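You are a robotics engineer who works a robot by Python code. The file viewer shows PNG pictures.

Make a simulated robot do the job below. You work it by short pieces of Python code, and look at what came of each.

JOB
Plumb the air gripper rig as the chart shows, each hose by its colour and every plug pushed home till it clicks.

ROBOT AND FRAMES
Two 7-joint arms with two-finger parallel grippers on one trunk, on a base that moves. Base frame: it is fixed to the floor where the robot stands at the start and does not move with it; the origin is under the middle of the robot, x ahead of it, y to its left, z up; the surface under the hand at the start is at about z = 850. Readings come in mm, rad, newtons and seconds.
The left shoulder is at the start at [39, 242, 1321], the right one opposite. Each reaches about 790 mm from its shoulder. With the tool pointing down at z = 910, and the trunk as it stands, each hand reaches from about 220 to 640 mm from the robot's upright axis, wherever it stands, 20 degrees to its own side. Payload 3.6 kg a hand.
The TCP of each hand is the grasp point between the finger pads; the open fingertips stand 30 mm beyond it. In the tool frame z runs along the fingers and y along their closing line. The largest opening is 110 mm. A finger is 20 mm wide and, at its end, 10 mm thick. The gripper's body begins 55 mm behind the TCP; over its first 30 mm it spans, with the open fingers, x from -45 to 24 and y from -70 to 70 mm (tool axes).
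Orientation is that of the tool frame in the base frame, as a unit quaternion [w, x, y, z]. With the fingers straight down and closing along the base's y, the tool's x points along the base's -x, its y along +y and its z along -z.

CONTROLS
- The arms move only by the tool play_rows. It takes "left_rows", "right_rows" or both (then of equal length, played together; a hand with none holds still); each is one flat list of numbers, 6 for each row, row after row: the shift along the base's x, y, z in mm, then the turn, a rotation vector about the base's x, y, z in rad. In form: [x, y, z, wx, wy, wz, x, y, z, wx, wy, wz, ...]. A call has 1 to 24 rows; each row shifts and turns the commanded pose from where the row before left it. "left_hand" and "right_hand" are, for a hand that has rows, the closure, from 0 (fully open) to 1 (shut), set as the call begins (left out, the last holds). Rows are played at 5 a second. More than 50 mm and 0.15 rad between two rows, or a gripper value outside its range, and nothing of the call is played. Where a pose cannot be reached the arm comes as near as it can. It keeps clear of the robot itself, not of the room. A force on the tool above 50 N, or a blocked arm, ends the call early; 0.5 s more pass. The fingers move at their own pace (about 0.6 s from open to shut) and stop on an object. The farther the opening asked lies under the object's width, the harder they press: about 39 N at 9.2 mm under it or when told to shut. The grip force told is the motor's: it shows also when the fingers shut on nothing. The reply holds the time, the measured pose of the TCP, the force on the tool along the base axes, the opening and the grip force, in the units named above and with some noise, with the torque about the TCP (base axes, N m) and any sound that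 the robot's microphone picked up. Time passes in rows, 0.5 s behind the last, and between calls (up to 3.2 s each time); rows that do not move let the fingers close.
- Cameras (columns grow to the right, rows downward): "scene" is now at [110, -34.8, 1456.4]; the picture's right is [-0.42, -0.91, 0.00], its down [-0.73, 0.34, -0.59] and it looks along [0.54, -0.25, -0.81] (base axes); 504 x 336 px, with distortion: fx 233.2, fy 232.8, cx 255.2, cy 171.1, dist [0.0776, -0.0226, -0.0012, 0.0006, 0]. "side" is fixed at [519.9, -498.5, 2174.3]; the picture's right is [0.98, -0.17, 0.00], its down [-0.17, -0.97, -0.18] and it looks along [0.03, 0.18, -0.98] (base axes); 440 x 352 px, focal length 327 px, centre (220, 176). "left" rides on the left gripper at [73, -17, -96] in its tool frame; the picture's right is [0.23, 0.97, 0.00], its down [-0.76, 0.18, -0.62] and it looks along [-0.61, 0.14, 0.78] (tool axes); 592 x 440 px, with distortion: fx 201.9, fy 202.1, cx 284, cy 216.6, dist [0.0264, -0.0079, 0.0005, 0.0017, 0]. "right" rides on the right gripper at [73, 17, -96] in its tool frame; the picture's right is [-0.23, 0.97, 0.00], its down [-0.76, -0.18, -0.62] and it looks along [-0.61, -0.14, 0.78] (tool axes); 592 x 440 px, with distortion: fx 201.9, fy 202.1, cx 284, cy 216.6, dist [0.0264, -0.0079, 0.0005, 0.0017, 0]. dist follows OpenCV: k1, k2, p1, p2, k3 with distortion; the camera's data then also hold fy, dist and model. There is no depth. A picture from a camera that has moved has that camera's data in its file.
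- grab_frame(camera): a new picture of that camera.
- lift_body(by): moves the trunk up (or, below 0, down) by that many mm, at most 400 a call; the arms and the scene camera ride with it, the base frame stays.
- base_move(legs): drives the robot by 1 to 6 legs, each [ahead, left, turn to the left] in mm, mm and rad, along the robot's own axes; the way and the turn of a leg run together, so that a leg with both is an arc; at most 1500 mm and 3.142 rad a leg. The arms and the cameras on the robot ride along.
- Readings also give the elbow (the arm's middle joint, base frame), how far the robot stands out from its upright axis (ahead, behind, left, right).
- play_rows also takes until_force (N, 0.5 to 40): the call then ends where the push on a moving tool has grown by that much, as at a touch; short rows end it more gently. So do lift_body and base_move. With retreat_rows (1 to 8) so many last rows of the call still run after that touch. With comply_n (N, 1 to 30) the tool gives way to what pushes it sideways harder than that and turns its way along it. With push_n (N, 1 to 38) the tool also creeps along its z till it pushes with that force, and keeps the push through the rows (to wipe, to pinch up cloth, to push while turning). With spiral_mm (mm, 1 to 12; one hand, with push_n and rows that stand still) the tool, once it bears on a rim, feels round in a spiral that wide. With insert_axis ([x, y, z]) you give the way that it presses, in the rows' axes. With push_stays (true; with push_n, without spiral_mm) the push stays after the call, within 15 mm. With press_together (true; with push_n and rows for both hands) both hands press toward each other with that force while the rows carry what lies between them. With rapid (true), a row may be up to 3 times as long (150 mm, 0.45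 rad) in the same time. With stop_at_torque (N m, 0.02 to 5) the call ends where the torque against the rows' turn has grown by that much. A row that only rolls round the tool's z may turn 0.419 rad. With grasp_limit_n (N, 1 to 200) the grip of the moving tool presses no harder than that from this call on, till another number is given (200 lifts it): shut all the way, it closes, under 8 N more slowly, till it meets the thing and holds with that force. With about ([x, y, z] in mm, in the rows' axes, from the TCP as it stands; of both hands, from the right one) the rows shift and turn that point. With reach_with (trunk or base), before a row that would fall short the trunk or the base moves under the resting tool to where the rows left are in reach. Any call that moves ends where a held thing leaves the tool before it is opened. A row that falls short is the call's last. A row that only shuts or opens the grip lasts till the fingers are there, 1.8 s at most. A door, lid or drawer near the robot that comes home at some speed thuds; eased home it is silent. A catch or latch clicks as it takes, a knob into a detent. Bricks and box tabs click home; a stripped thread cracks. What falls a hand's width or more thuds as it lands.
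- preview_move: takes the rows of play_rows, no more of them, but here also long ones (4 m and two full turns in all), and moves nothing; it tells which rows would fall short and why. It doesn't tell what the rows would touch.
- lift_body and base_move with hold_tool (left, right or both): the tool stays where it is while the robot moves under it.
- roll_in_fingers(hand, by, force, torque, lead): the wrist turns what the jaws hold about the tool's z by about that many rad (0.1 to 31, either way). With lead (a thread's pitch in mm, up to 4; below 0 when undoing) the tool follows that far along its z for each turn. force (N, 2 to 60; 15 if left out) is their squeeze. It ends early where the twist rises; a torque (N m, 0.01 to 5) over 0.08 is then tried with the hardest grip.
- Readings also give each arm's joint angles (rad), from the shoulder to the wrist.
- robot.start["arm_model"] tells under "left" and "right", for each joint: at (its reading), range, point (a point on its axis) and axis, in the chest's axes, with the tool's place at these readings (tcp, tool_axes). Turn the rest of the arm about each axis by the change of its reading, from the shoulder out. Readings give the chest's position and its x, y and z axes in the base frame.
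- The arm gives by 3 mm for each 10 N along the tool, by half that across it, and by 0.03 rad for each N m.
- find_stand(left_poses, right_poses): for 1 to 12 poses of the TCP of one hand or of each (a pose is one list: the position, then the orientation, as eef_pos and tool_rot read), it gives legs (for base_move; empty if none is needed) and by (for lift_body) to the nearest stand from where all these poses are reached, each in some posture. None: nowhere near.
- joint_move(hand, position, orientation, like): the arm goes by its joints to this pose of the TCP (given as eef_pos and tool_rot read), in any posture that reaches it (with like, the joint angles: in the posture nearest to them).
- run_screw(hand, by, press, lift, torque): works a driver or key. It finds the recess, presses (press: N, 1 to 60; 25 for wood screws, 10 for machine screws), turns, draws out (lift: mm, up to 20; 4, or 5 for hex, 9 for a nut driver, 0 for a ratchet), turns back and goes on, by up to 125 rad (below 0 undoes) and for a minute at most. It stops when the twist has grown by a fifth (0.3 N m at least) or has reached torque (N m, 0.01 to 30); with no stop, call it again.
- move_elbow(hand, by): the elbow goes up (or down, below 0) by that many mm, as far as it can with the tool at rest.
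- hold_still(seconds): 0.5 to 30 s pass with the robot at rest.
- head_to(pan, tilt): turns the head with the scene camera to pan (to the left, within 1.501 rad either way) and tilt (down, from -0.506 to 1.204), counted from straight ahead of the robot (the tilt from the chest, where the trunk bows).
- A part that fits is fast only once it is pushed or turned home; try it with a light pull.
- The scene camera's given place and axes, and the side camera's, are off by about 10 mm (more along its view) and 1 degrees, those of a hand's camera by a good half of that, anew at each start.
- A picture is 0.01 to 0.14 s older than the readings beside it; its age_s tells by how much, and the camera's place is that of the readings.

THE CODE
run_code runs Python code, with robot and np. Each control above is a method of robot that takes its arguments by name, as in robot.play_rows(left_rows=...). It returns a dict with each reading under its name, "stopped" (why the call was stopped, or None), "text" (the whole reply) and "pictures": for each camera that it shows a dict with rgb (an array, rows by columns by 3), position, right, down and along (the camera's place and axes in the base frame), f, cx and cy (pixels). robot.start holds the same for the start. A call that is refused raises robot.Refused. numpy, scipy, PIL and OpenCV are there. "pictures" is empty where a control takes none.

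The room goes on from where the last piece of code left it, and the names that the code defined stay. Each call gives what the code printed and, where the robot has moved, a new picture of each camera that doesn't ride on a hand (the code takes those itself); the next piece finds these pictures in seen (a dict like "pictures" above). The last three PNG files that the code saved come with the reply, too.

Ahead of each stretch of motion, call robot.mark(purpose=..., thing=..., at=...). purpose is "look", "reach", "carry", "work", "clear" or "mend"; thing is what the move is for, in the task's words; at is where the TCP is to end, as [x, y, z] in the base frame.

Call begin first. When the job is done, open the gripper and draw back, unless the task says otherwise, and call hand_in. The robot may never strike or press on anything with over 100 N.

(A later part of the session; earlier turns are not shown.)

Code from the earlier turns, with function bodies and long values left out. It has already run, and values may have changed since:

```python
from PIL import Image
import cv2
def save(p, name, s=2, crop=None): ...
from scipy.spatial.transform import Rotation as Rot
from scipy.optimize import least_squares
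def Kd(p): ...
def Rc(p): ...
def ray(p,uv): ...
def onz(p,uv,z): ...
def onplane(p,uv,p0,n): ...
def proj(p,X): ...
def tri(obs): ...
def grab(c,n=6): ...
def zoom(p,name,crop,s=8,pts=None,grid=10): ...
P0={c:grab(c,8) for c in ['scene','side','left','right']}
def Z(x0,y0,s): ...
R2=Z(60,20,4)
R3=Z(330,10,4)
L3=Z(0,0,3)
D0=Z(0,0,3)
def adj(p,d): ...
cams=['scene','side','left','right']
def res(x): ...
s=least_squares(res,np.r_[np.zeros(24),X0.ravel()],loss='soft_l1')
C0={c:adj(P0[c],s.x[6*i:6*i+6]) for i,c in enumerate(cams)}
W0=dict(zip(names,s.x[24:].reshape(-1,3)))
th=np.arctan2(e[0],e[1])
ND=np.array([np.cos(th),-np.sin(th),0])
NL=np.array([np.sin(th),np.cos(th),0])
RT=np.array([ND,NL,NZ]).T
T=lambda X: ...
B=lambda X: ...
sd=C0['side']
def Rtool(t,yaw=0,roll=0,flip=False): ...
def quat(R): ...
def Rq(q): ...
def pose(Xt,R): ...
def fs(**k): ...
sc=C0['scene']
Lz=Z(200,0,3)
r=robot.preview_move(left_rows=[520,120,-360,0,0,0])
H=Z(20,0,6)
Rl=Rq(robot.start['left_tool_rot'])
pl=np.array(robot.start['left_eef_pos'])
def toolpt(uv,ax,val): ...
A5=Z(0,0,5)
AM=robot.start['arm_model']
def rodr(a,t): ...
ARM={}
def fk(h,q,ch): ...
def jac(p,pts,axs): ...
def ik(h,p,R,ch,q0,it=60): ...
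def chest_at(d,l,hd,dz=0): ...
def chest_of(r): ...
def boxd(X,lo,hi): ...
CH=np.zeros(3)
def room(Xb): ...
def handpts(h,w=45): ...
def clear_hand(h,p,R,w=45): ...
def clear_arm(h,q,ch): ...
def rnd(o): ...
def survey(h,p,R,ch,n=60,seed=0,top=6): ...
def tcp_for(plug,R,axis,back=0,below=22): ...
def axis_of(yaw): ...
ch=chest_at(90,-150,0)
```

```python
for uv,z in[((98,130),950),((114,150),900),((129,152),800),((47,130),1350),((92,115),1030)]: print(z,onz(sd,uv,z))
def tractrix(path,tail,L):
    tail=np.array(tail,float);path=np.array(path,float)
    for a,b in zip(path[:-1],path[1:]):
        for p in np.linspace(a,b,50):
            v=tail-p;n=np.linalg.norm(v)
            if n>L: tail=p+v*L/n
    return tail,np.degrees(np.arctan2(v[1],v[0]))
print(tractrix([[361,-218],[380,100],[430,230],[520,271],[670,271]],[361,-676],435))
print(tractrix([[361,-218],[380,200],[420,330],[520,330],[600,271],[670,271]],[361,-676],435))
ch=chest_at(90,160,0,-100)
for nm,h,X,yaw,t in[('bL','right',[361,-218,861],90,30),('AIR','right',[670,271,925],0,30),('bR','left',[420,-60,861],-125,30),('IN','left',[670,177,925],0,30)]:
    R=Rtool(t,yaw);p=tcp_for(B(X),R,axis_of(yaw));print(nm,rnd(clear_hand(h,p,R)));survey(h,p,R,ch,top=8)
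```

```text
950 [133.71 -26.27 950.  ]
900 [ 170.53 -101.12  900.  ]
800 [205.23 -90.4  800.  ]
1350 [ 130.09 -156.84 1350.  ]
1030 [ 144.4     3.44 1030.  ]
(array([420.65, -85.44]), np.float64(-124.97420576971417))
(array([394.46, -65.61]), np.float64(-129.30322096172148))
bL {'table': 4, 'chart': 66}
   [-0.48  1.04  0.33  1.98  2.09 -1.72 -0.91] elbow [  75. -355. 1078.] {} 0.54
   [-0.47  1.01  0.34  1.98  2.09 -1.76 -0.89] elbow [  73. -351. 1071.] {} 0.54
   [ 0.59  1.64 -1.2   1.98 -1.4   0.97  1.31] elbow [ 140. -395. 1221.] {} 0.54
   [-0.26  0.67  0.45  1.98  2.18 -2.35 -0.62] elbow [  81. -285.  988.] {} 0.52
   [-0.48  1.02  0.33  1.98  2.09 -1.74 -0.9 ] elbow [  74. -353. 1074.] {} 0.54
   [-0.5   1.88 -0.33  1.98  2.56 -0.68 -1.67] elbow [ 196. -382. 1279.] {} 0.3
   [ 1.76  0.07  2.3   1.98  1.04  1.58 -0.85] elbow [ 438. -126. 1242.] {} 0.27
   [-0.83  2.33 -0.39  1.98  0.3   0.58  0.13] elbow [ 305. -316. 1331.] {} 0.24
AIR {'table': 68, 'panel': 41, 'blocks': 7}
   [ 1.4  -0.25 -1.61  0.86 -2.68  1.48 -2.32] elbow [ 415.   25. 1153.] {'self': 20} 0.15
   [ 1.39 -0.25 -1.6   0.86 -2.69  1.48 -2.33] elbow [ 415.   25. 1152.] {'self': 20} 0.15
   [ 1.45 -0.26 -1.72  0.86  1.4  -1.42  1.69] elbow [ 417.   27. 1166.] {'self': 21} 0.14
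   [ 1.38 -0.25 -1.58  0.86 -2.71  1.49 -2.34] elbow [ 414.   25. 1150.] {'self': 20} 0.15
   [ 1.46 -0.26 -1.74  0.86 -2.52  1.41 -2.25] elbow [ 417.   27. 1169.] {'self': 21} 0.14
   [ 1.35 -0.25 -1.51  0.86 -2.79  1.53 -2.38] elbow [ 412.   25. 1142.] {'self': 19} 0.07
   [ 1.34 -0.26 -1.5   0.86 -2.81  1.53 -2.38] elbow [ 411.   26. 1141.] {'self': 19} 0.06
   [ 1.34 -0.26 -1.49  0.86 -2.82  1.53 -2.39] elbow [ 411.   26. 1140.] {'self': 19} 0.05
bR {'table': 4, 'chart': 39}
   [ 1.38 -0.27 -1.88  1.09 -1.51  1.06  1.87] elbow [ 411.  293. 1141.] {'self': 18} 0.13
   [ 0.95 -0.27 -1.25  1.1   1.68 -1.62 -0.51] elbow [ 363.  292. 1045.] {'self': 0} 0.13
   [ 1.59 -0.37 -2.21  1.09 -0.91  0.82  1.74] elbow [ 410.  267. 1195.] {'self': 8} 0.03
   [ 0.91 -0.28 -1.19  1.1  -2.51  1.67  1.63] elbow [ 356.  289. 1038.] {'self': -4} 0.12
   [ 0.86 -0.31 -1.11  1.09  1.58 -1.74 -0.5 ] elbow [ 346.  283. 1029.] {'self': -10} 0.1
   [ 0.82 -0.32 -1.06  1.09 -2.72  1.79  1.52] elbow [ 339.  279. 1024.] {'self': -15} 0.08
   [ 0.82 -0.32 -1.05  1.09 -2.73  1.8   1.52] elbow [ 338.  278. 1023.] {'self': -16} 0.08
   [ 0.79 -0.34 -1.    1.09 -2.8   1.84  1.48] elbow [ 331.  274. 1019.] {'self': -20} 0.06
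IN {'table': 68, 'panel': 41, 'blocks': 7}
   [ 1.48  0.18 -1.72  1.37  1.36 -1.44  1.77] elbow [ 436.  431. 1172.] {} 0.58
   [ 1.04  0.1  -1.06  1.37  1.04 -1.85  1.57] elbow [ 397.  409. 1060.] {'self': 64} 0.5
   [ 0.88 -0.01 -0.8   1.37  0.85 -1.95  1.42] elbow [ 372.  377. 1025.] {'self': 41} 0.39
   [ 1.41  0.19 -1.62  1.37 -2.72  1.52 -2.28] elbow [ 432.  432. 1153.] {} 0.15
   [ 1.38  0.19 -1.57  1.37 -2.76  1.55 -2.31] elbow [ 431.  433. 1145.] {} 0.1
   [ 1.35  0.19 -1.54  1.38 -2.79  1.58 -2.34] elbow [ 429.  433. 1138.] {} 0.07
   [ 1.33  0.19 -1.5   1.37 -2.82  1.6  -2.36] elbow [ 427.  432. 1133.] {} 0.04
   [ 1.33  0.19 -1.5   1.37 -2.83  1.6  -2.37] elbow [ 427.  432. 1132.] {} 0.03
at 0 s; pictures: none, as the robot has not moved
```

```python
from scipy.interpolate import CubicSpline, PchipInterpolator
from scipy.spatial.transform import Slerp, RotationSpline
ST={'r':robot.start}
def upd(r):
    if 'left_eef_pos' in r or 'right_eef_pos' in r: ST['r']={**ST['r'],**r}
    return r
def cur(h): r=ST['r'];return np.array(r[h+'_eef_pos'],float),Rq(r[h+'_tool_rot'])
def qcur(h): return np.array(ST['r'][h+'_joint angles'])
def ease(n,a=.25):
    t=np.linspace(0,1,401);v=np.minimum(1,np.minimum(t,1-t)/a);v=v*v*(3-2*v)+.06;s=np.r_[0,np.cumsum((v[1:]+v[:-1])/2)];return np.interp(np.linspace(0,1,n+1),t,s/s[-1])
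def path(h,wps,n=None,v=42,w=.13,start=None):
    p0,R0=start or cur(h);Ps=np.array([p0]+[a[0] for a in wps]);Rs=Rot.from_matrix([R0]+[a[1] for a in wps])
    seg=np.maximum(np.maximum(np.linalg.norm(np.diff(Ps,axis=0),axis=1)/v,(Rs[1:]*Rs[:-1].inv()).magnitude()/w),1e-3)
    u=np.r_[0,np.cumsum(seg)];f=PchipInterpolator(u,Ps);g=Slerp(u,Rs)
    m=n or max(2,int(np.ceil(u[-1]*1.25)))
    while True:
        s=np.clip(ease(m)*u[-1],0,u[-1]);X=f(s);Rr=g(s)
        rows=np.c_[np.diff(X,axis=0),(Rr[1:]*Rr[:-1].inv()).as_rotvec()]
        if n or(np.linalg.norm(rows[:,:3],axis=1).max()<=min(49.5,v*1.2) and np.linalg.norm(rows[:,3:],axis=1).max()<=.148):break
        m+=1
    return rows,X,Rr.as_matrix()
def fl(rows): return [float(x) for x in np.ravel(rows)]
def check(h,X,Rs,w=45,ch=None,q=None,arm=True):
    ch=ch or chest_of(ST['r']);q=qcur(h) if q is None else q;o={};oa={};bad=0
    for p,R in zip(X,Rs):
        for k,v in clear_hand(h,p,R,w).items(): o[k]=min(o.get(k,1e9),v)
        if arm:
            q,ok=ik(h,p,R,ch,q);bad+=not ok
            for k,v in clear_arm(h,q,ch).items(): oa[k]=min(oa.get(k,1e9),v)
    print(h,'rows',len(X)-1,'hand',rnd(o),'arm',rnd(oa),'ikfail',bad,'q',q)
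def show(r,hs=('left','right')):
    for h in hs:
        p,R=cur(h);s=ST['r']
        print(h,'T',T(p).round(1),'z',T(R[:,2]).round(3),'x',T(R[:,0]).round(3),'F',T(s[h+'_ft_force']).round(1),'tq',T(s[h+'_torque']),'w',s[h+'_grip_width'],s[h+'_finger_force'],'q',qcur(h),'elbow',T(s[h+'_elbow']).round())
    known=('left_','right_','trunk travel','robot x','stands out','chest','head pan')
    print('stopped:',r.get('stopped'),'|',' ; '.join(l for l in r['text'].split('\n') if not l.startswith(known)))
def plan(v=42,w=.13,wd=45,dry=True,**k):
    ps={h:path(h,k[h],v=v,w=w) for h in k};n=max(len(a[0]) for a in ps.values())
    ps={h:path(h,k[h],n=n,v=v,w=w) for h in k}
    if dry:
        for h in ps: check(h,ps[h][1],ps[h][2],wd)
        print(robot.preview_move(**{h+'_rows':fl(ps[h][0][:24]) for h in ps})['text'])
    return {h:ps[h][0] for h in ps}
def play(rows,quiet=False,**kw):
    n=len(next(iter(rows.values())))
    for i in range(0,n,24):
        r=upd(robot.play_rows(**{h+'_rows':fl(rows[h][i:i+24]) for h in rows},**kw))
        if r['stopped']:break
    if not quiet: show(r,tuple(rows))
    return r
def mark(purpose,thing,at): robot.mark(purpose=purpose,thing=thing,at=[float(x) for x in at])
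def base_to(*goals):
    x,y,a=ST['r']['robot x, y, heading'];legs=[]
    for d,l,hd in goals:
        g=B([d,l,0]);a1=np.radians(hd)-th;da=a1-a;v=np.array([g[0]-x,g[1]-y])
        c,s=np.cos(a),np.sin(a);v=np.array([c*v[0]+s*v[1],-s*v[0]+c*v[1]])
        if abs(da)>1e-4:
            V=np.array([[np.sin(da),-(1-np.cos(da))],[1-np.cos(da),np.sin(da)]])/da;v=np.linalg.solve(V,v)
        legs.append([float(v[0]),float(v[1]),float(da)]);x,y,a=g[0],g[1],a1
    return legs
def where():
    x,y,a=ST['r']['robot x, y, heading'];print('base',T([x,y,0])[:2],np.degrees(a+th),'chest',T(ST['r']['chest position']),ST['r']['chest axes'][2],'out',ST['r']['stands out'])
legs=base_to((70,260,11.2));print(legs)
mark('reach','blue hose',cur('right')[0]+[legs[0][0],legs[0][1],0])
r=upd(robot.base_move(legs=legs));show(r);where()
P1={c:grab(c,4) for c in ['scene','left','right']}
save(P1['right'],'a.png',2);save(P1['left'],'b.png',2)
```

```text
[[117.95800398105128, 239.55573685970924, 7.205359907116668e-05]]
left T [ 405.6  309.  1248.2] z [ 0.  0. -1.] x [-0.98 -0.2   0.  ] F [0.1 0.3 0.1] tq [-0.02  0.01  0.  ] w 110.0 0.1 q [ 2.15  0.23 -1.75  1.85  2.57 -1.68  2.03] elbow [ 310.  582. 1475.]
right T [ 448.1  -41.6 1319.8] z [-0.  0. -1.] x [-0.98 -0.2  -0.  ] F [0.4 0.7 0.5] tq [ 0.02 -0.01 -0.01] w 109.8 0.1 q [ 0.13  2.37  0.13  2.08  2.86 -1.63  0.93] elbow [ 203. -197. 1550.]
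stopped: stopped in leg 1: the robot was blocked (the scanner: something stands in the base's way); the commanded pose is now the measured one | time_s: 6.3 ; stops so far: 1 ; stopped in leg 1: the robot was blocked (the scanner: something stands in the base's way); the commanded pose is now the measured one
base [ 65.87 235.41] 11.59694208946607 chest [  83.79  241.69 1321.6 ] [0.0539, 0.0001, 0.9985] out [406.0, 306.0, 341.0, 534.0]
at 6 s; pictures: scene, side, a.png, b.png
```

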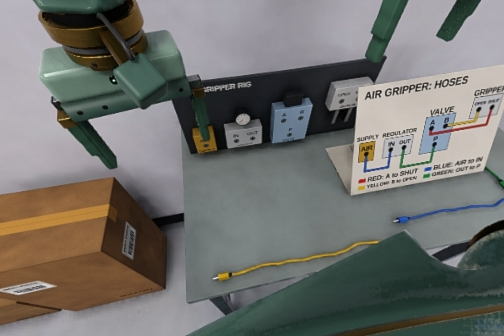

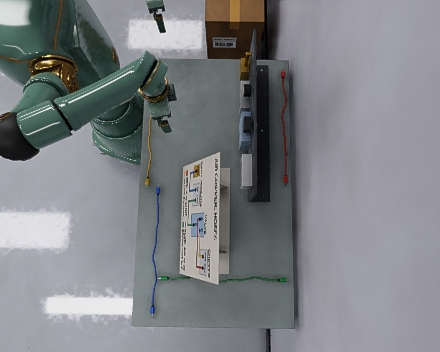

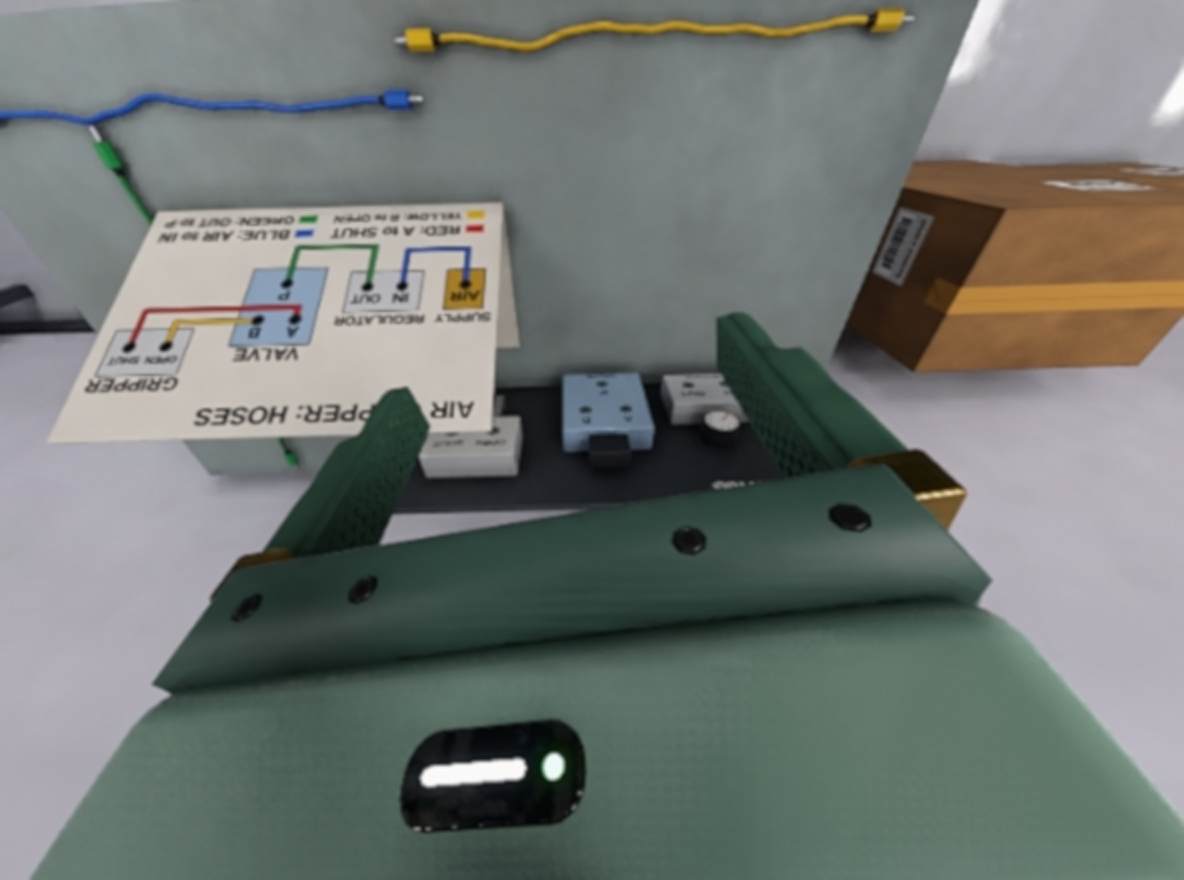

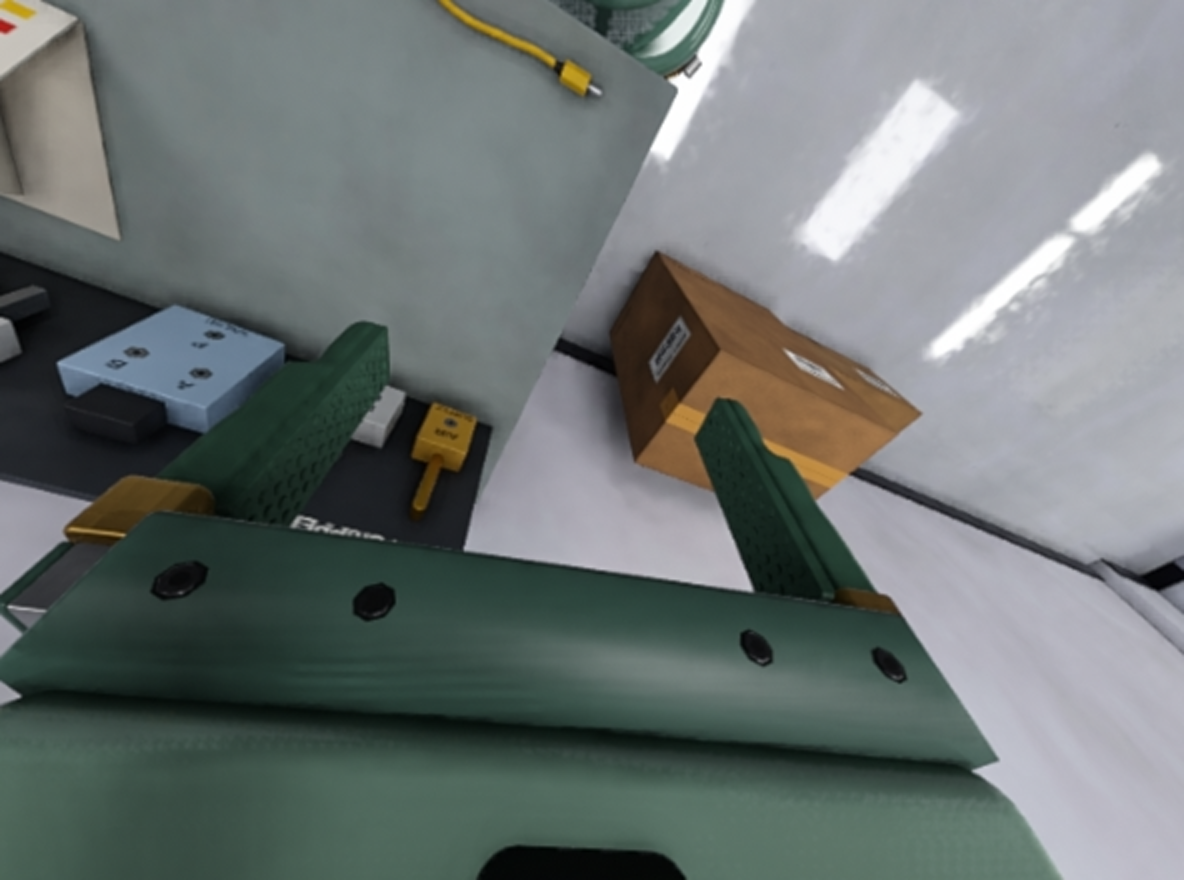

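```python
LM={n:W0[n].copy() for n in ['cAIR','cIN','cOUT','cP','cA','cB','cOPEN','cSHUT']}
for n,X in dict(AIR=[686,271,925],IN=[686,177,925],OUT=[686,125,925],P=[686,2,915],A=[686,29,980],B=[686,-25,980],OPEN=[686,-142,1018],SHUT=[686,-194,1018]).items(): LM[n]=B(X)
PORTS=['AIR','IN','OUT','P','A','B','OPEN','SHUT']
CAL={c:np.zeros(6) for c in cams}
for i,c in enumerate(cams):
    R=Rc(P0[c]);CAL[c]=np.r_[R.T@s.x[6*i:6*i+3],R.T@s.x[6*i+3:6*i+6]]
def cal(p,c,d=None,e=None):
    d=CAL[c] if d is None else d
    R=Rc(p);q=dict(p);q['position']=p['position']+R@d[:3];R=R@Rot.from_rotvec(d[3:]).as_matrix()
    if e is not None:
        q['position']=q['position']+e[:3];R=Rot.from_rotvec(e[3:]).as_matrix()@R
    q['right'],q['down'],q['along']=R.T;return q
def lmnormal(n): return -ND if n in PORTS else B([-.865,0,.502])
def patch(pc,X,nrm,half=16,res=.4):
    a=NL if abs(nrm@NL)<.9 else ND; a=a-nrm*(a@nrm);a=-a/np.linalg.norm(a);b=np.cross(a,nrm)
    g=np.arange(-half,half+1e-6,res);A,Bq=np.meshgrid(g,g);Xs=X+A[...,None]*a+Bq[...,None]*b
    uv=proj(pc,Xs.reshape(-1,3)).reshape(len(g),len(g),2).astype(np.float32)
    return cv2.remap(pc['rgb'],uv[...,0],uv[...,1],cv2.INTER_CUBIC),g,a,b
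def detect(pc,n):
    X=LM[n];nrm=lmnormal(n);im,g,a,b=patch(pc,X,nrm,20,.5)
    v=im.astype(float).max(2);rr=7. if n in PORTS else 5.5
    bl=cv2.GaussianBlur(v,(0,0),7);A,Bq=np.meshgrid(g,g)
    bl=bl+1e3*(np.hypot(A,Bq)>9);i,j=np.unravel_index(bl.argmin(),bl.shape);c=np.array([g[j],g[i]])
    for k in range(6):
        rad=np.hypot(A-c[0],Bq-c[1]);bg=np.median(v[(rad>rr+3)&(rad<rr+6)]);m=rad<rr+2.5
        lo=v[m].min();wgt=np.clip((bg-v)/(bg-lo+1e-6)-(.25 if n in PORTS else .5),0,.4)*m
        if wgt.sum()<1e-6: return None,im,0
        c=np.array([(wgt*A).sum(),(wgt*Bq).sum()])/wgt.sum()
    im=im.copy();cv2.drawMarker(im,(int(round((c[0]+20)*2)),int(round((c[1]+20)*2))),(255,0,0),cv2.MARKER_CROSS,7,1)
    return proj(pc,X+c[0]*a+c[1]*b),im,(bg-lo)/bg
VIEWS={}
def cand(key,p,c,stand,only=None):
    pc=cal(p,c);o={};ims=[]
    for n in(only or LM):
        Y=(LM[n]-pc['position'])@Rc(pc)
        if Y[2]<30 or np.hypot(Y[0],Y[1])/Y[2]>1.75 or (pc['position']-LM[n])@lmnormal(n)<.25*np.linalg.norm(Y):continue
        uv=proj(pc,LM[n]);Hh,Ww=p['rgb'].shape[:2]
        if not(6<uv[0]<Ww-6 and 6<uv[1]<Hh-6):continue
        uv2,im,q=detect(pc,n)
        if uv2 is None or q<.4:continue
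        o[n]=uv2;cv2.putText(im,n,(1,10),0,.35,(255,0,255),1);ims.append(im)
    VIEWS[key]=dict(p=p,c=c,stand=stand,obs=o,e=np.zeros(6))
    row=np.zeros((81,81*17,3),np.uint8);cv2.putText(row,key,(1,40),0,.45,(255,255,255),1)
    for i,im in enumerate(ims):row[:,81*(i+1):81*(i+2)]=im
    return row
rows=[cand('0'+c,P0[c],c,0) for c in['scene','left','right']]+[cand('1'+c,P1[c],c,1) for c in['scene','left','right']]
Image.fromarray(np.vstack(rows)).save('a.png')
z=zoom(P1['right'],None,(190,180,350,250),8,grid=0);Image.fromarray(z[::-1,::-1]).save('b.png')
zoom(P1['scene'],'c.png',(180,50,380,170),7)
```

```text
at 6 s; pictures: a.png, b.png, c.png
```

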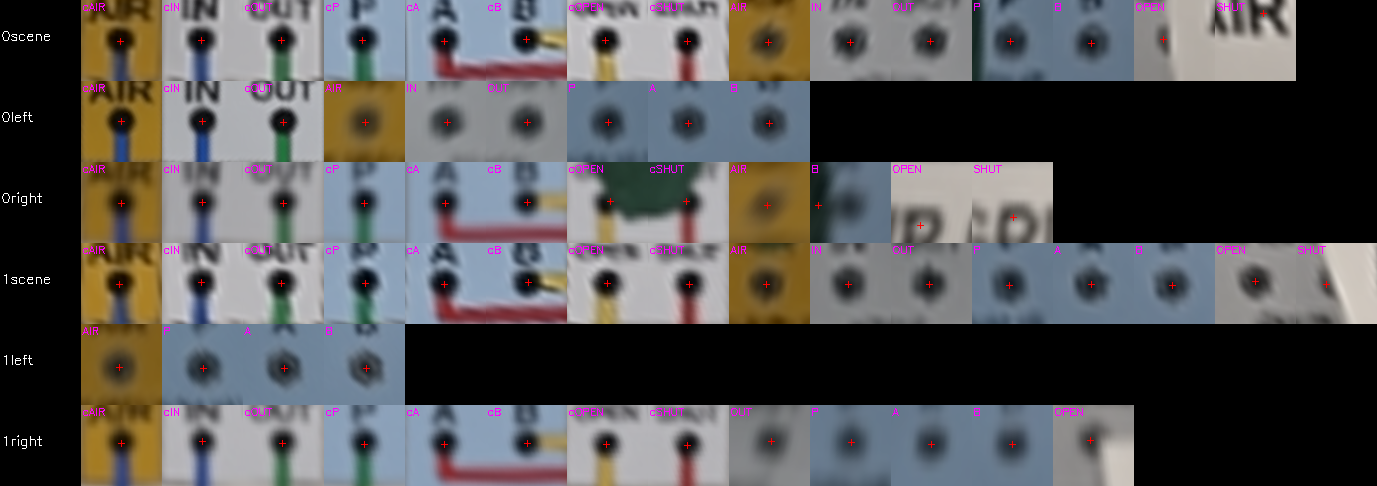

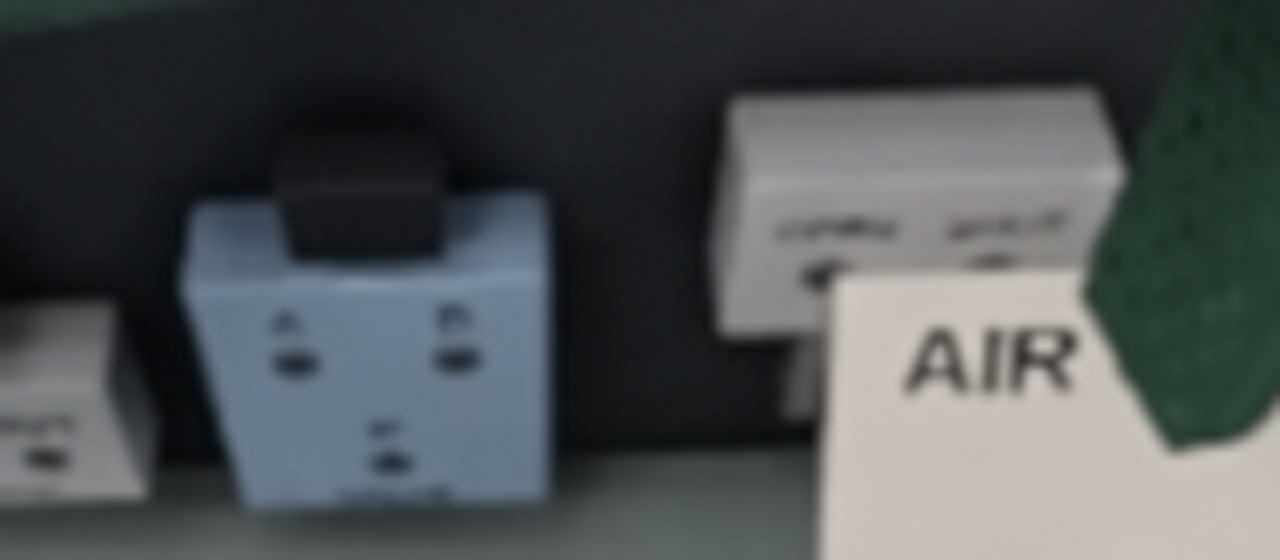

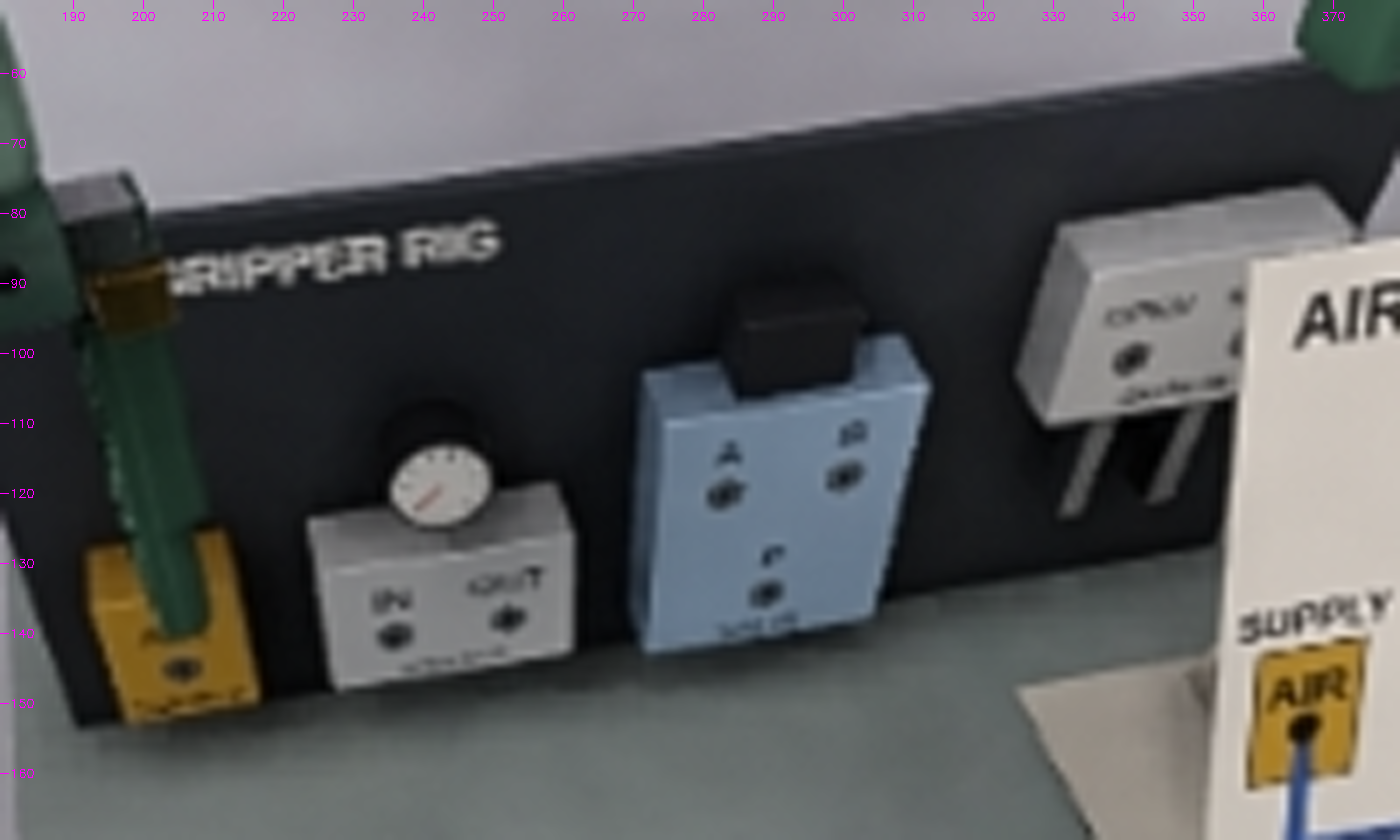

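```python
def drop(key,*ns):
    for n in ns: VIEWS[key]['obs'].pop(n,None)
drop('0scene','OPEN','SHUT');drop('0right','cOPEN','cSHUT','B','OPEN','SHUT');drop('1scene','SHUT');drop('1right','OPEN')
LM0={k:v.copy() for k,v in LM.items()};EXTRA=[]
def ba(verbose=True):
    keys=[k for k in VIEWS if VIEWS[k]['obs']];ns=list(LM);cs=['scene','left','right']
    def unpack(x):
        return {c:x[6*i:6*i+6] for i,c in enumerate(cs)},dict(zip(ns,x[18:18+3*len(ns)].reshape(-1,3))),dict(zip(keys,x[18+3*len(ns):].reshape(-1,6)))
    def res(x):
        C,L,E=unpack(x);r=[]
        for k in keys:
            V=VIEWS[k];pc=cal(V['p'],V['c'],C[V['c']],E[k]);nn=list(V['obs'])
            r.append(((np.atleast_2d(proj(pc,np.array([L[n] for n in nn])))-np.array([V['obs'][n] for n in nn]))/.25).ravel())
            r.append(E[k]/([.5]*3+[.0015]*3))
        for c in cs:
            kk=1 if c=='scene' else .55;r.append(C[c]/([6*kk]*3+[.01*kk]*3))
        for n in ns: r.append((L[n]-LM0[n])/30)
        Pt=T(np.array([L[n] for n in PORTS]));A=np.c_[np.ones(8),Pt[:,1]];r.append((Pt[:,0]-A@np.linalg.lstsq(A,Pt[:,0],rcond=None)[0])/.7)
        r.append(np.array([Pt[6,2]-Pt[7,2],Pt[4,2]-Pt[5,2],Pt[1,2]-Pt[2,2]])/.3)
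        for f in EXTRA: r.append(f(C,L))
        return np.concatenate(r)
    x0=np.r_[np.concatenate([CAL[c] for c in cs]),np.concatenate([LM[n] for n in ns]),np.concatenate([VIEWS[k]['e'] for k in keys])]
    sc_=np.r_[np.tile([1,1,1,.003,.003,.003],3),np.ones(3*len(ns)),np.tile([1,1,1,.003,.003,.003],len(keys))]
    so=least_squares(lambda y:res(x0+y*sc_),np.zeros(len(x0)),loss='soft_l1',max_nfev=15,diff_step=None)
    C,L,E=unpack(x0+so.x*sc_);CAL.update(C);LM.update(L)
    sd_=np.sqrt(np.diag(np.linalg.inv(so.jac.T@so.jac)))*sc_
    for k in keys:VIEWS[k]['e']=E[k]
    if verbose:
        for i,c in enumerate(cs):print(c,C[c][:3],np.degrees(C[c][3:]),'sd',sd_[6*i:6*i+3])
        for i,n in enumerate(ns):
            if not n.startswith('c'):print(n,T(L[n]),'sd',sd_[18+3*i:21+3*i])
        for k in keys:
            V=VIEWS[k];pc=cal(V['p'],V['c'],e=E[k]);er={n:round(float(np.linalg.norm(proj(pc,L[n])-uv)),1) for n,uv in V['obs'].items()}
            print(k,'e',E[k][:3],np.degrees(E[k][3:]),{n:v for n,v in er.items() if v>.5})
ba()
def TP(X): return B(X)
Rg=Rtool(30,90+0);pg=tcp_for(B([361,-218,861]),Rg,axis_of(90))
pre=pg+[0,0,105]-axis_of(90)*25
Rl=Rtool(25,-35)
rows=plan(right=[(B([385,-190,1130]),Rtool(20,65)),(pre,Rg)],left=[(B([400,480,1130]),Rl)],wd=80)
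```

```text
scene [ 1.85  1.81 -3.18] [-0.05 -0.7  -0.7 ] sd [2.77 3.99 3.52]
left [-0.36 -1.25  4.95] [ 0.13  0.06 -0.23] sd [2.49 2.83 3.5 ]
right [ 0.12  2.5  -3.38] [-0.01  0.01  0.5 ] sd [2.38 3.15 3.45]
AIR [688.34 272.85 920.23] sd [3.75 2.89 4.13]
IN [687.81 177.71 920.75] sd [3.59 2.92 3.94]
OUT [687.71 125.73 920.77] sd [3.54 2.89 3.93]
P [687.09   2.69 910.81] sd [3.52 2.91 3.89]
A [686.97  29.78 975.99] sd [3.45 2.79 3.68]
B [686.58 -24.25 976.02] sd [3.46 2.83 3.68]
OPEN [ 686.09 -142.05 1016.06] sd [3.65 3.16 3.91]
SHUT [ 685.81 -194.   1016.06] sd [ 7.19 29.38  3.92]
0scene e [-0.06  0.04  0.04] [0.   0.01 0.01] {}
0left e [-0.14  0.04 -0.1 ] [ 0.    0.05 -0.  ] {}
0right e [0.13 0.02 0.02] [ 0.01 -0.04 -0.03] {}
1scene e [ 0.03 -0.04 -0.03] [ 0.   -0.01  0.  ] {}
1left e [ 0.16 -0.04  0.03] [-0.01 -0.04  0.02] {}
1right e [-0.13 -0.01  0.05] [0.   0.03 0.01] {}
right rows 15 hand {} arm {} ikfail 0 q [ 1.67  1.97 -2.15  1.66  2.46 -1.36 -1.54]
left rows 15 hand {} arm {'self': 78} ikfail 0 q [ 1.6   1.05 -1.62  2.36  1.68 -1.36  0.93]
every row is in reach
at 6 s; pictures: scene, side
```

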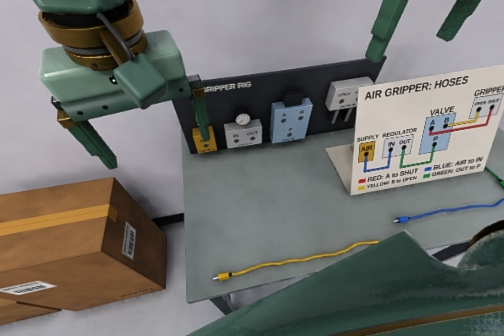

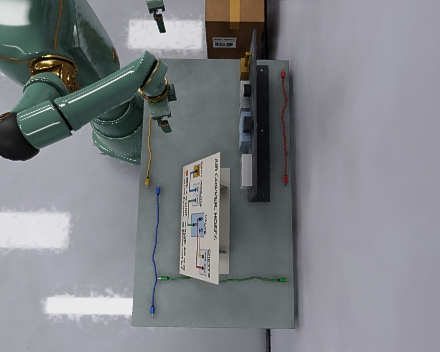

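```python
mark('reach','blue hose plug',pre)
r=play(rows,right_hand=0.62,left_hand=0.62);where()
P2={c:grab(c,4) for c in ['scene','left','right']}
save(P2['right'],'a.png',2);save(P2['left'],'b.png',2)
Image.fromarray(np.vstack([cand('2'+c,P2[c],c,1) for c in['scene','left','right']])).save('c.png')
```

```text
right T [ 360.3 -255.9  987.2] z [-0.    0.5  -0.86] x [ 0.   -0.86 -0.5 ] F [-0.6 -1.  -0.1] tq [-0.01 -0.01  0.05] w 41.9 0.1 q [ 1.49  1.93 -2.06  1.65  2.53 -1.28 -1.62] elbow [ 129. -302. 1319.]
left T [ 398.6  480.4 1130.2] z [ 0.35 -0.24 -0.91] x [-0.74  0.52 -0.42] F [-0.9 -0.1  0.1] tq [-0.04  0.04  0.01] w 41.9 0.0 q [ 1.62  1.05 -1.64  2.36  1.68 -1.35  0.93] elbow [ 179.  769. 1317.]
stopped: None | time_s: 9.8 ; left joints allow a turn about the tool's z of: [3.84, -2.094] ; right joints allow a turn about the tool's z of: [4.887, -2.443] ; stops so far: 1
base [ 65.87 235.41] 11.59694208946607 chest [  82.83  241.39 1321.6 ] [0.0541, 0.0001, 0.9985] out [417.0, 306.0, 561.0, 693.0]
at 10 s; pictures: scene, side, a.png, b.png, c.png
```

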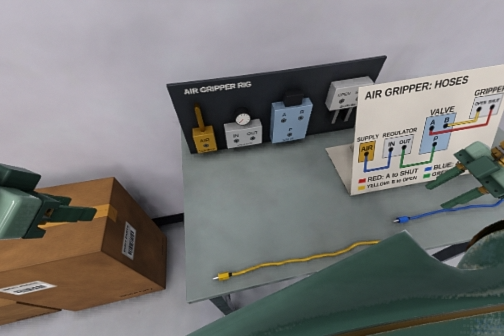

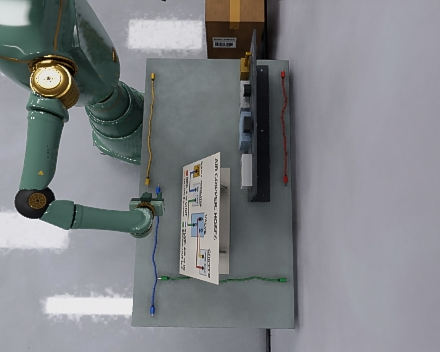

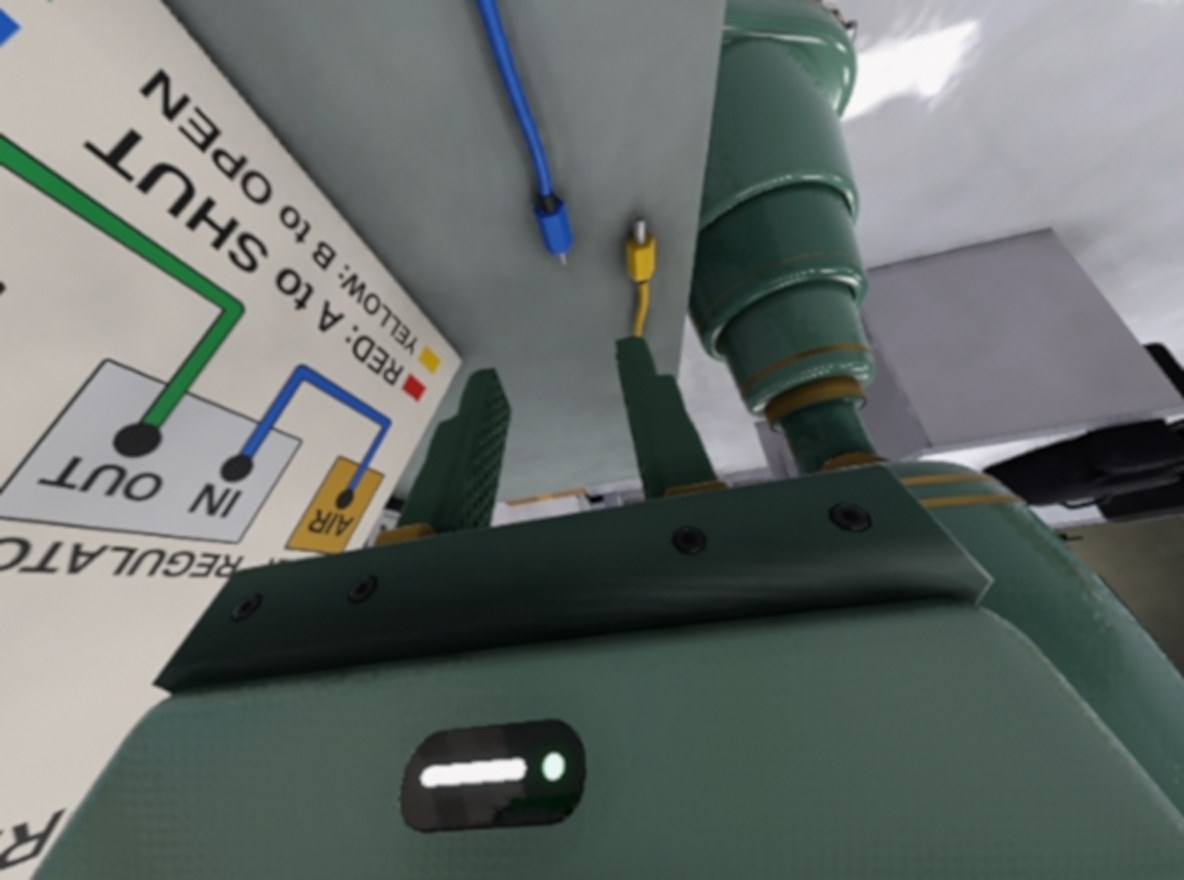

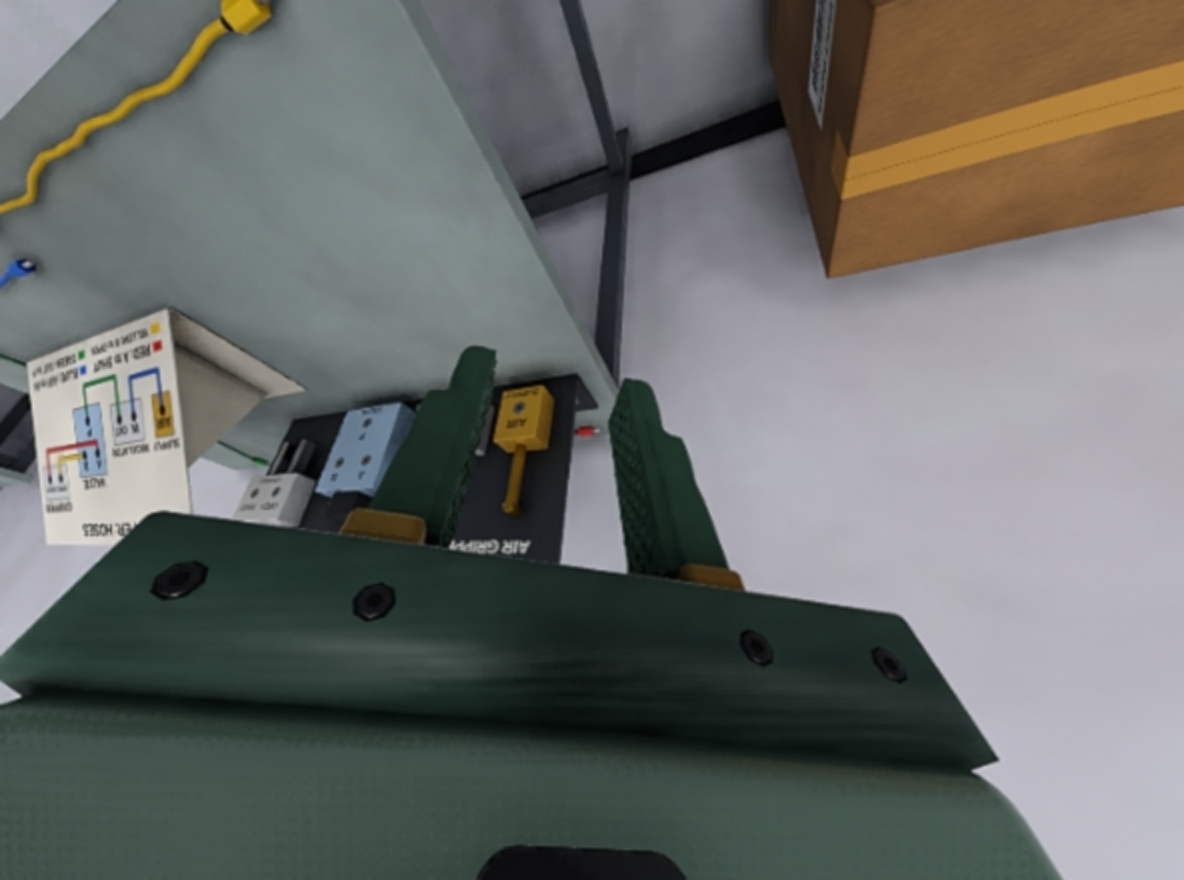

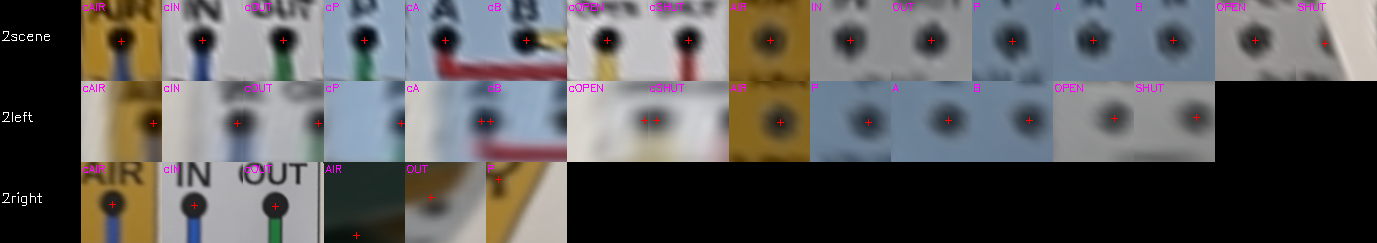

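```python
drop('2right','AIR','OUT','P');drop('2left',*[n for n in LM if n[0]=='c']);drop('2scene','SHUT')
ba(False)
im=cand('2left',P2['left'],'left',1);Image.fromarray(im).save('c.png')
drop('2left','cP','cA','cB','cOPEN','cSHUT','cOUT')
ba()
z=zoom(P2['right'],'a.png',(250,85,345,150),14,grid=5)
z=zoom(P2['left'],'b.png',(95,0,150,30),14,grid=5)
```

```text
scene [ 1.29  3.11 -5.76] [-0.27 -0.81 -0.73] sd [1.87 3.7  2.14]
left [ 1.42 -1.97  3.24] [ 0.31  0.37 -0.14] sd [2.   2.52 1.96]
right [ 1.22  2.56 -4.91] [0.35 0.18 0.5 ] sd [1.47 2.49 1.79]
AIR [683.54 275.82 920.25] sd [1.53 1.58 2.38]
IN [683.41 180.89 920.23] sd [1.49 1.58 2.39]
OUT [683.34 128.89 920.24] sd [1.41 1.54 2.38]
P [683.13   5.86 909.63] sd [1.31 1.53 2.3 ]
A [683.13  32.78 974.96] sd [1.26 1.46 2.26]
B [682.85 -21.12 974.93] sd [1.25 1.47 2.26]
OPEN [ 682.75 -139.14 1014.8 ] sd [1.41 1.69 2.44]
SHUT [ 682.64 -190.51 1014.79] sd [1.52 2.84 2.45]
0scene e [-0.06  0.04  0.03] [-0.    0.01  0.01] {}
0left e [-0.13  0.05 -0.02] [-0.    0.03 -0.01] {}
0right e [ 0.08 -0.05 -0.02] [ 0.   -0.03 -0.04] {}
1scene e [ 0.03 -0.02 -0.03] [ 0.   -0.01  0.  ] {}
1left e [ 0.17 -0.08  0.09] [-0.03 -0.06  0.01] {}
1right e [-0.13  0.07 -0.08] [0.04 0.05 0.01] {}
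2scene e [-0.   -0.02  0.01] [ 0. -0. -0.] {}
2left e [ 0.06  0.03 -0.15] [0.05 0.01 0.03] {}
2right e [-0.01 -0.05  0.18] [ 0.   -0.02  0.01] {}
at 10 s; pictures: c.png, a.png, b.png
```

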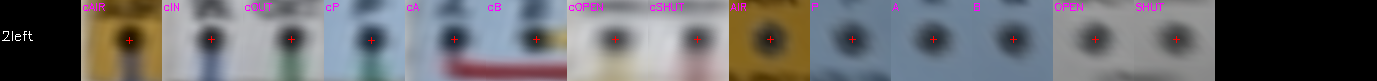

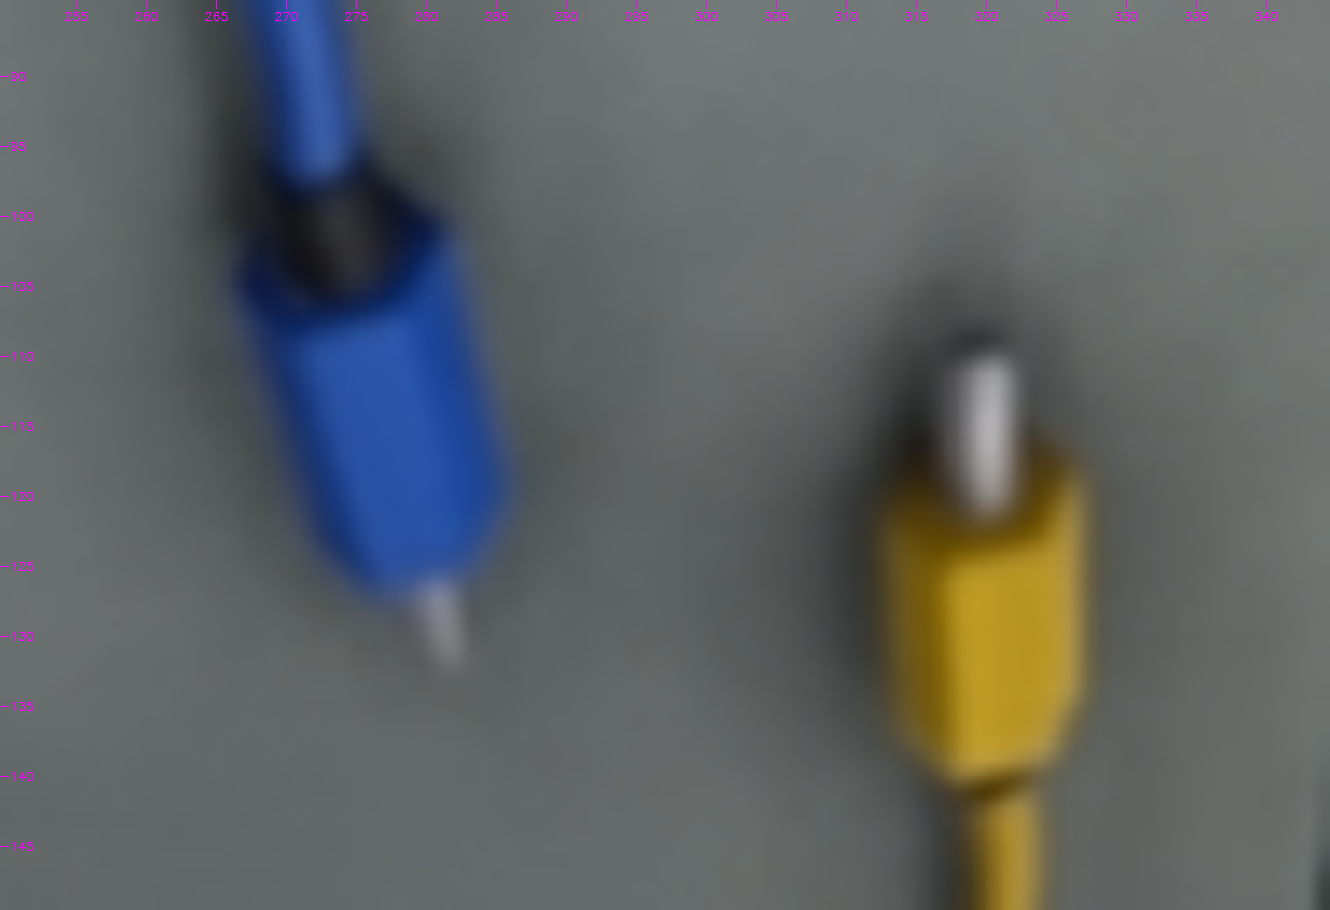

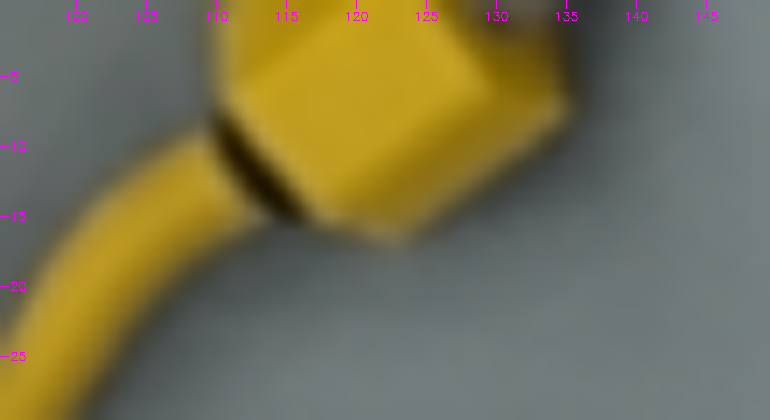

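```python
from scipy.spatial import ConvexHull
PLUG=dict(R=10.,L=30.,S=15.,r=3.)
def plugR(yaw,pitch,roll): return RT@Rot.from_euler('ZYX',[yaw,-pitch,roll],degrees=True).as_matrix()
def hexpts(c,R,Rr=None,L=None):
    Rr=Rr or PLUG['R'];L=L or PLUG['L'];a=np.arange(6)*np.pi/3
    return c+np.array([[sx*L/2,Rr*np.cos(t),Rr*np.sin(t)] for sx in(-1,1) for t in a])@R.T
def drawplug(pc,c,R,name=None,s=12,pad=12,extra=None):
    V=proj(pc,hexpts(c,R));a=np.arange(12)*np.pi/6
    tip=proj(pc,c+np.array([[PLUG['L']/2+PLUG['S'],PLUG['r']*np.cos(t),PLUG['r']*np.sin(t)] for t in a])@R.T)
    allp=np.vstack([V,tip]);x0,y0=np.maximum(allp.min(0)-pad,0).astype(int);x1,y1=(allp.max(0)+pad).astype(int)
    s=int(max(2,min(s,620//max(x1-x0,y1-y0))))
    im=zoom(pc,None,(x0,y0,x1,y1),s,grid=10);f=lambda q:tuple(int(round(v)) for v in((q-[x0,y0]+.5)*s-.5))
    for i in range(6):
        for a_,b_ in((i,(i+1)%6),(6+i,6+(i+1)%6),(i,i+6)): cv2.line(im,f(V[a_]),f(V[b_]),(255,255,255),1,cv2.LINE_AA)
    for i in range(12):cv2.line(im,f(tip[i]),f(tip[(i+1)%12]),(255,0,0),1,cv2.LINE_AA)
    if name:Image.fromarray(im).save(name)
    return im
def mosaic(ims,name,W=1500):
    rows=[];row=[];x=0
    for im in ims:
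        if x+im.shape[1]>W and row:rows.append(row);row=[];x=0
        row.append(im);x+=im.shape[1]+4
    rows.append(row);Ht=sum(max(i.shape[0] for i in r)+4 for r in rows);Wd=max(sum(i.shape[1]+4 for i in r) for r in rows)
    o=np.zeros((Ht,Wd,3),np.uint8);y=0
    for r in rows:
        x=0
        for i in r:o[y:y+i.shape[0],x:x+i.shape[1]]=i;x+=i.shape[1]+4
        y+=max(i.shape[0] for i in r)+4
    Image.fromarray(o).save(name)
def V_(k): V=VIEWS[k];return cal(V['p'],V['c'],e=V['e'])
def ortho(pc,cen,z,half=(45,45),res=.2,name=None):
    gd=np.arange(half[0],-half[0],-res);gl=np.arange(half[1],-half[1],-res);Lg,Dg=np.meshgrid(gl,gd)
    Xs=B(np.c_[(Dg+cen[0]).ravel(),(Lg+cen[1]).ravel(),np.full(Dg.size,z)])
    uv=proj(pc,Xs).reshape(*Dg.shape,2).astype(np.float32);im=cv2.remap(pc['rgb'],uv[...,0],uv[...,1],cv2.INTER_CUBIC)
    st=10 if res<.4 else 50
    for l in range(int(np.ceil((cen[1]-half[1])/st)*st),int(cen[1]+half[1]),st):
        x=int(round((cen[1]+half[1]-l)/res));cv2.line(im,(x,0),(x,8),(255,0,255),1);cv2.putText(im,str(l),(x-14,20),0,.35,(255,0,255),1)
    for d in range(int(np.ceil((cen[0]-half[0])/st)*st),int(cen[0]+half[0]),st):
        y=int(round((cen[0]+half[0]-d)/res));cv2.line(im,(0,y),(8,y),(255,0,255),1);cv2.putText(im,str(d),(10,y+4),0,.35,(255,0,255),1)
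    if name:Image.fromarray(im).save(name)
    return im
Za=Z(250,85,14);pr=V_('2right')
print('bL top face', [T(onz(pr,Za(*u),867.3)) for u in[(292,345),(415,315),(372,603),(470,572)]],'tip',T(onz(pr,Za(452,662),858.7)))
print('yR top face', [T(onz(pr,Za(*u),867.3)) for u in[(943,565),(1058,545),(953,787),(1050,760)]],'tip',T(onz(pr,Za(988,360),858.7)))
X,er=tri([(pr,Za(388,460)),(V_('0left'),L3(385,92)),(V_('0right'),R2(1001,248))]);print(T(X),er)
mosaic([ortho(V_(k),(340,-205),860,(45,55),.2) for k in['2right','0left','0right','1right']],'a.png',1200)
```

```text
bL top face [array([ 362.58, -229.52,  867.3 ]), array([ 353.94, -229.29,  867.3 ]), array([ 362.38, -206.13,  867.3 ]), array([ 354.59, -206.69,  867.3 ])] tip [ 358.41 -189.79  858.7 ]
yR top face [array([ 319.12, -195.82,  867.3 ]), array([ 310.25, -194.91,  867.3 ]), array([ 319.24, -171.19,  867.3 ]), array([ 310.97, -171.62,  867.3 ])] tip [ 313.78 -205.61  858.7 ]
[ 357.16 -215.11  863.  ] [1.58 0.84 0.87]
at 10 s; pictures: a.png
```

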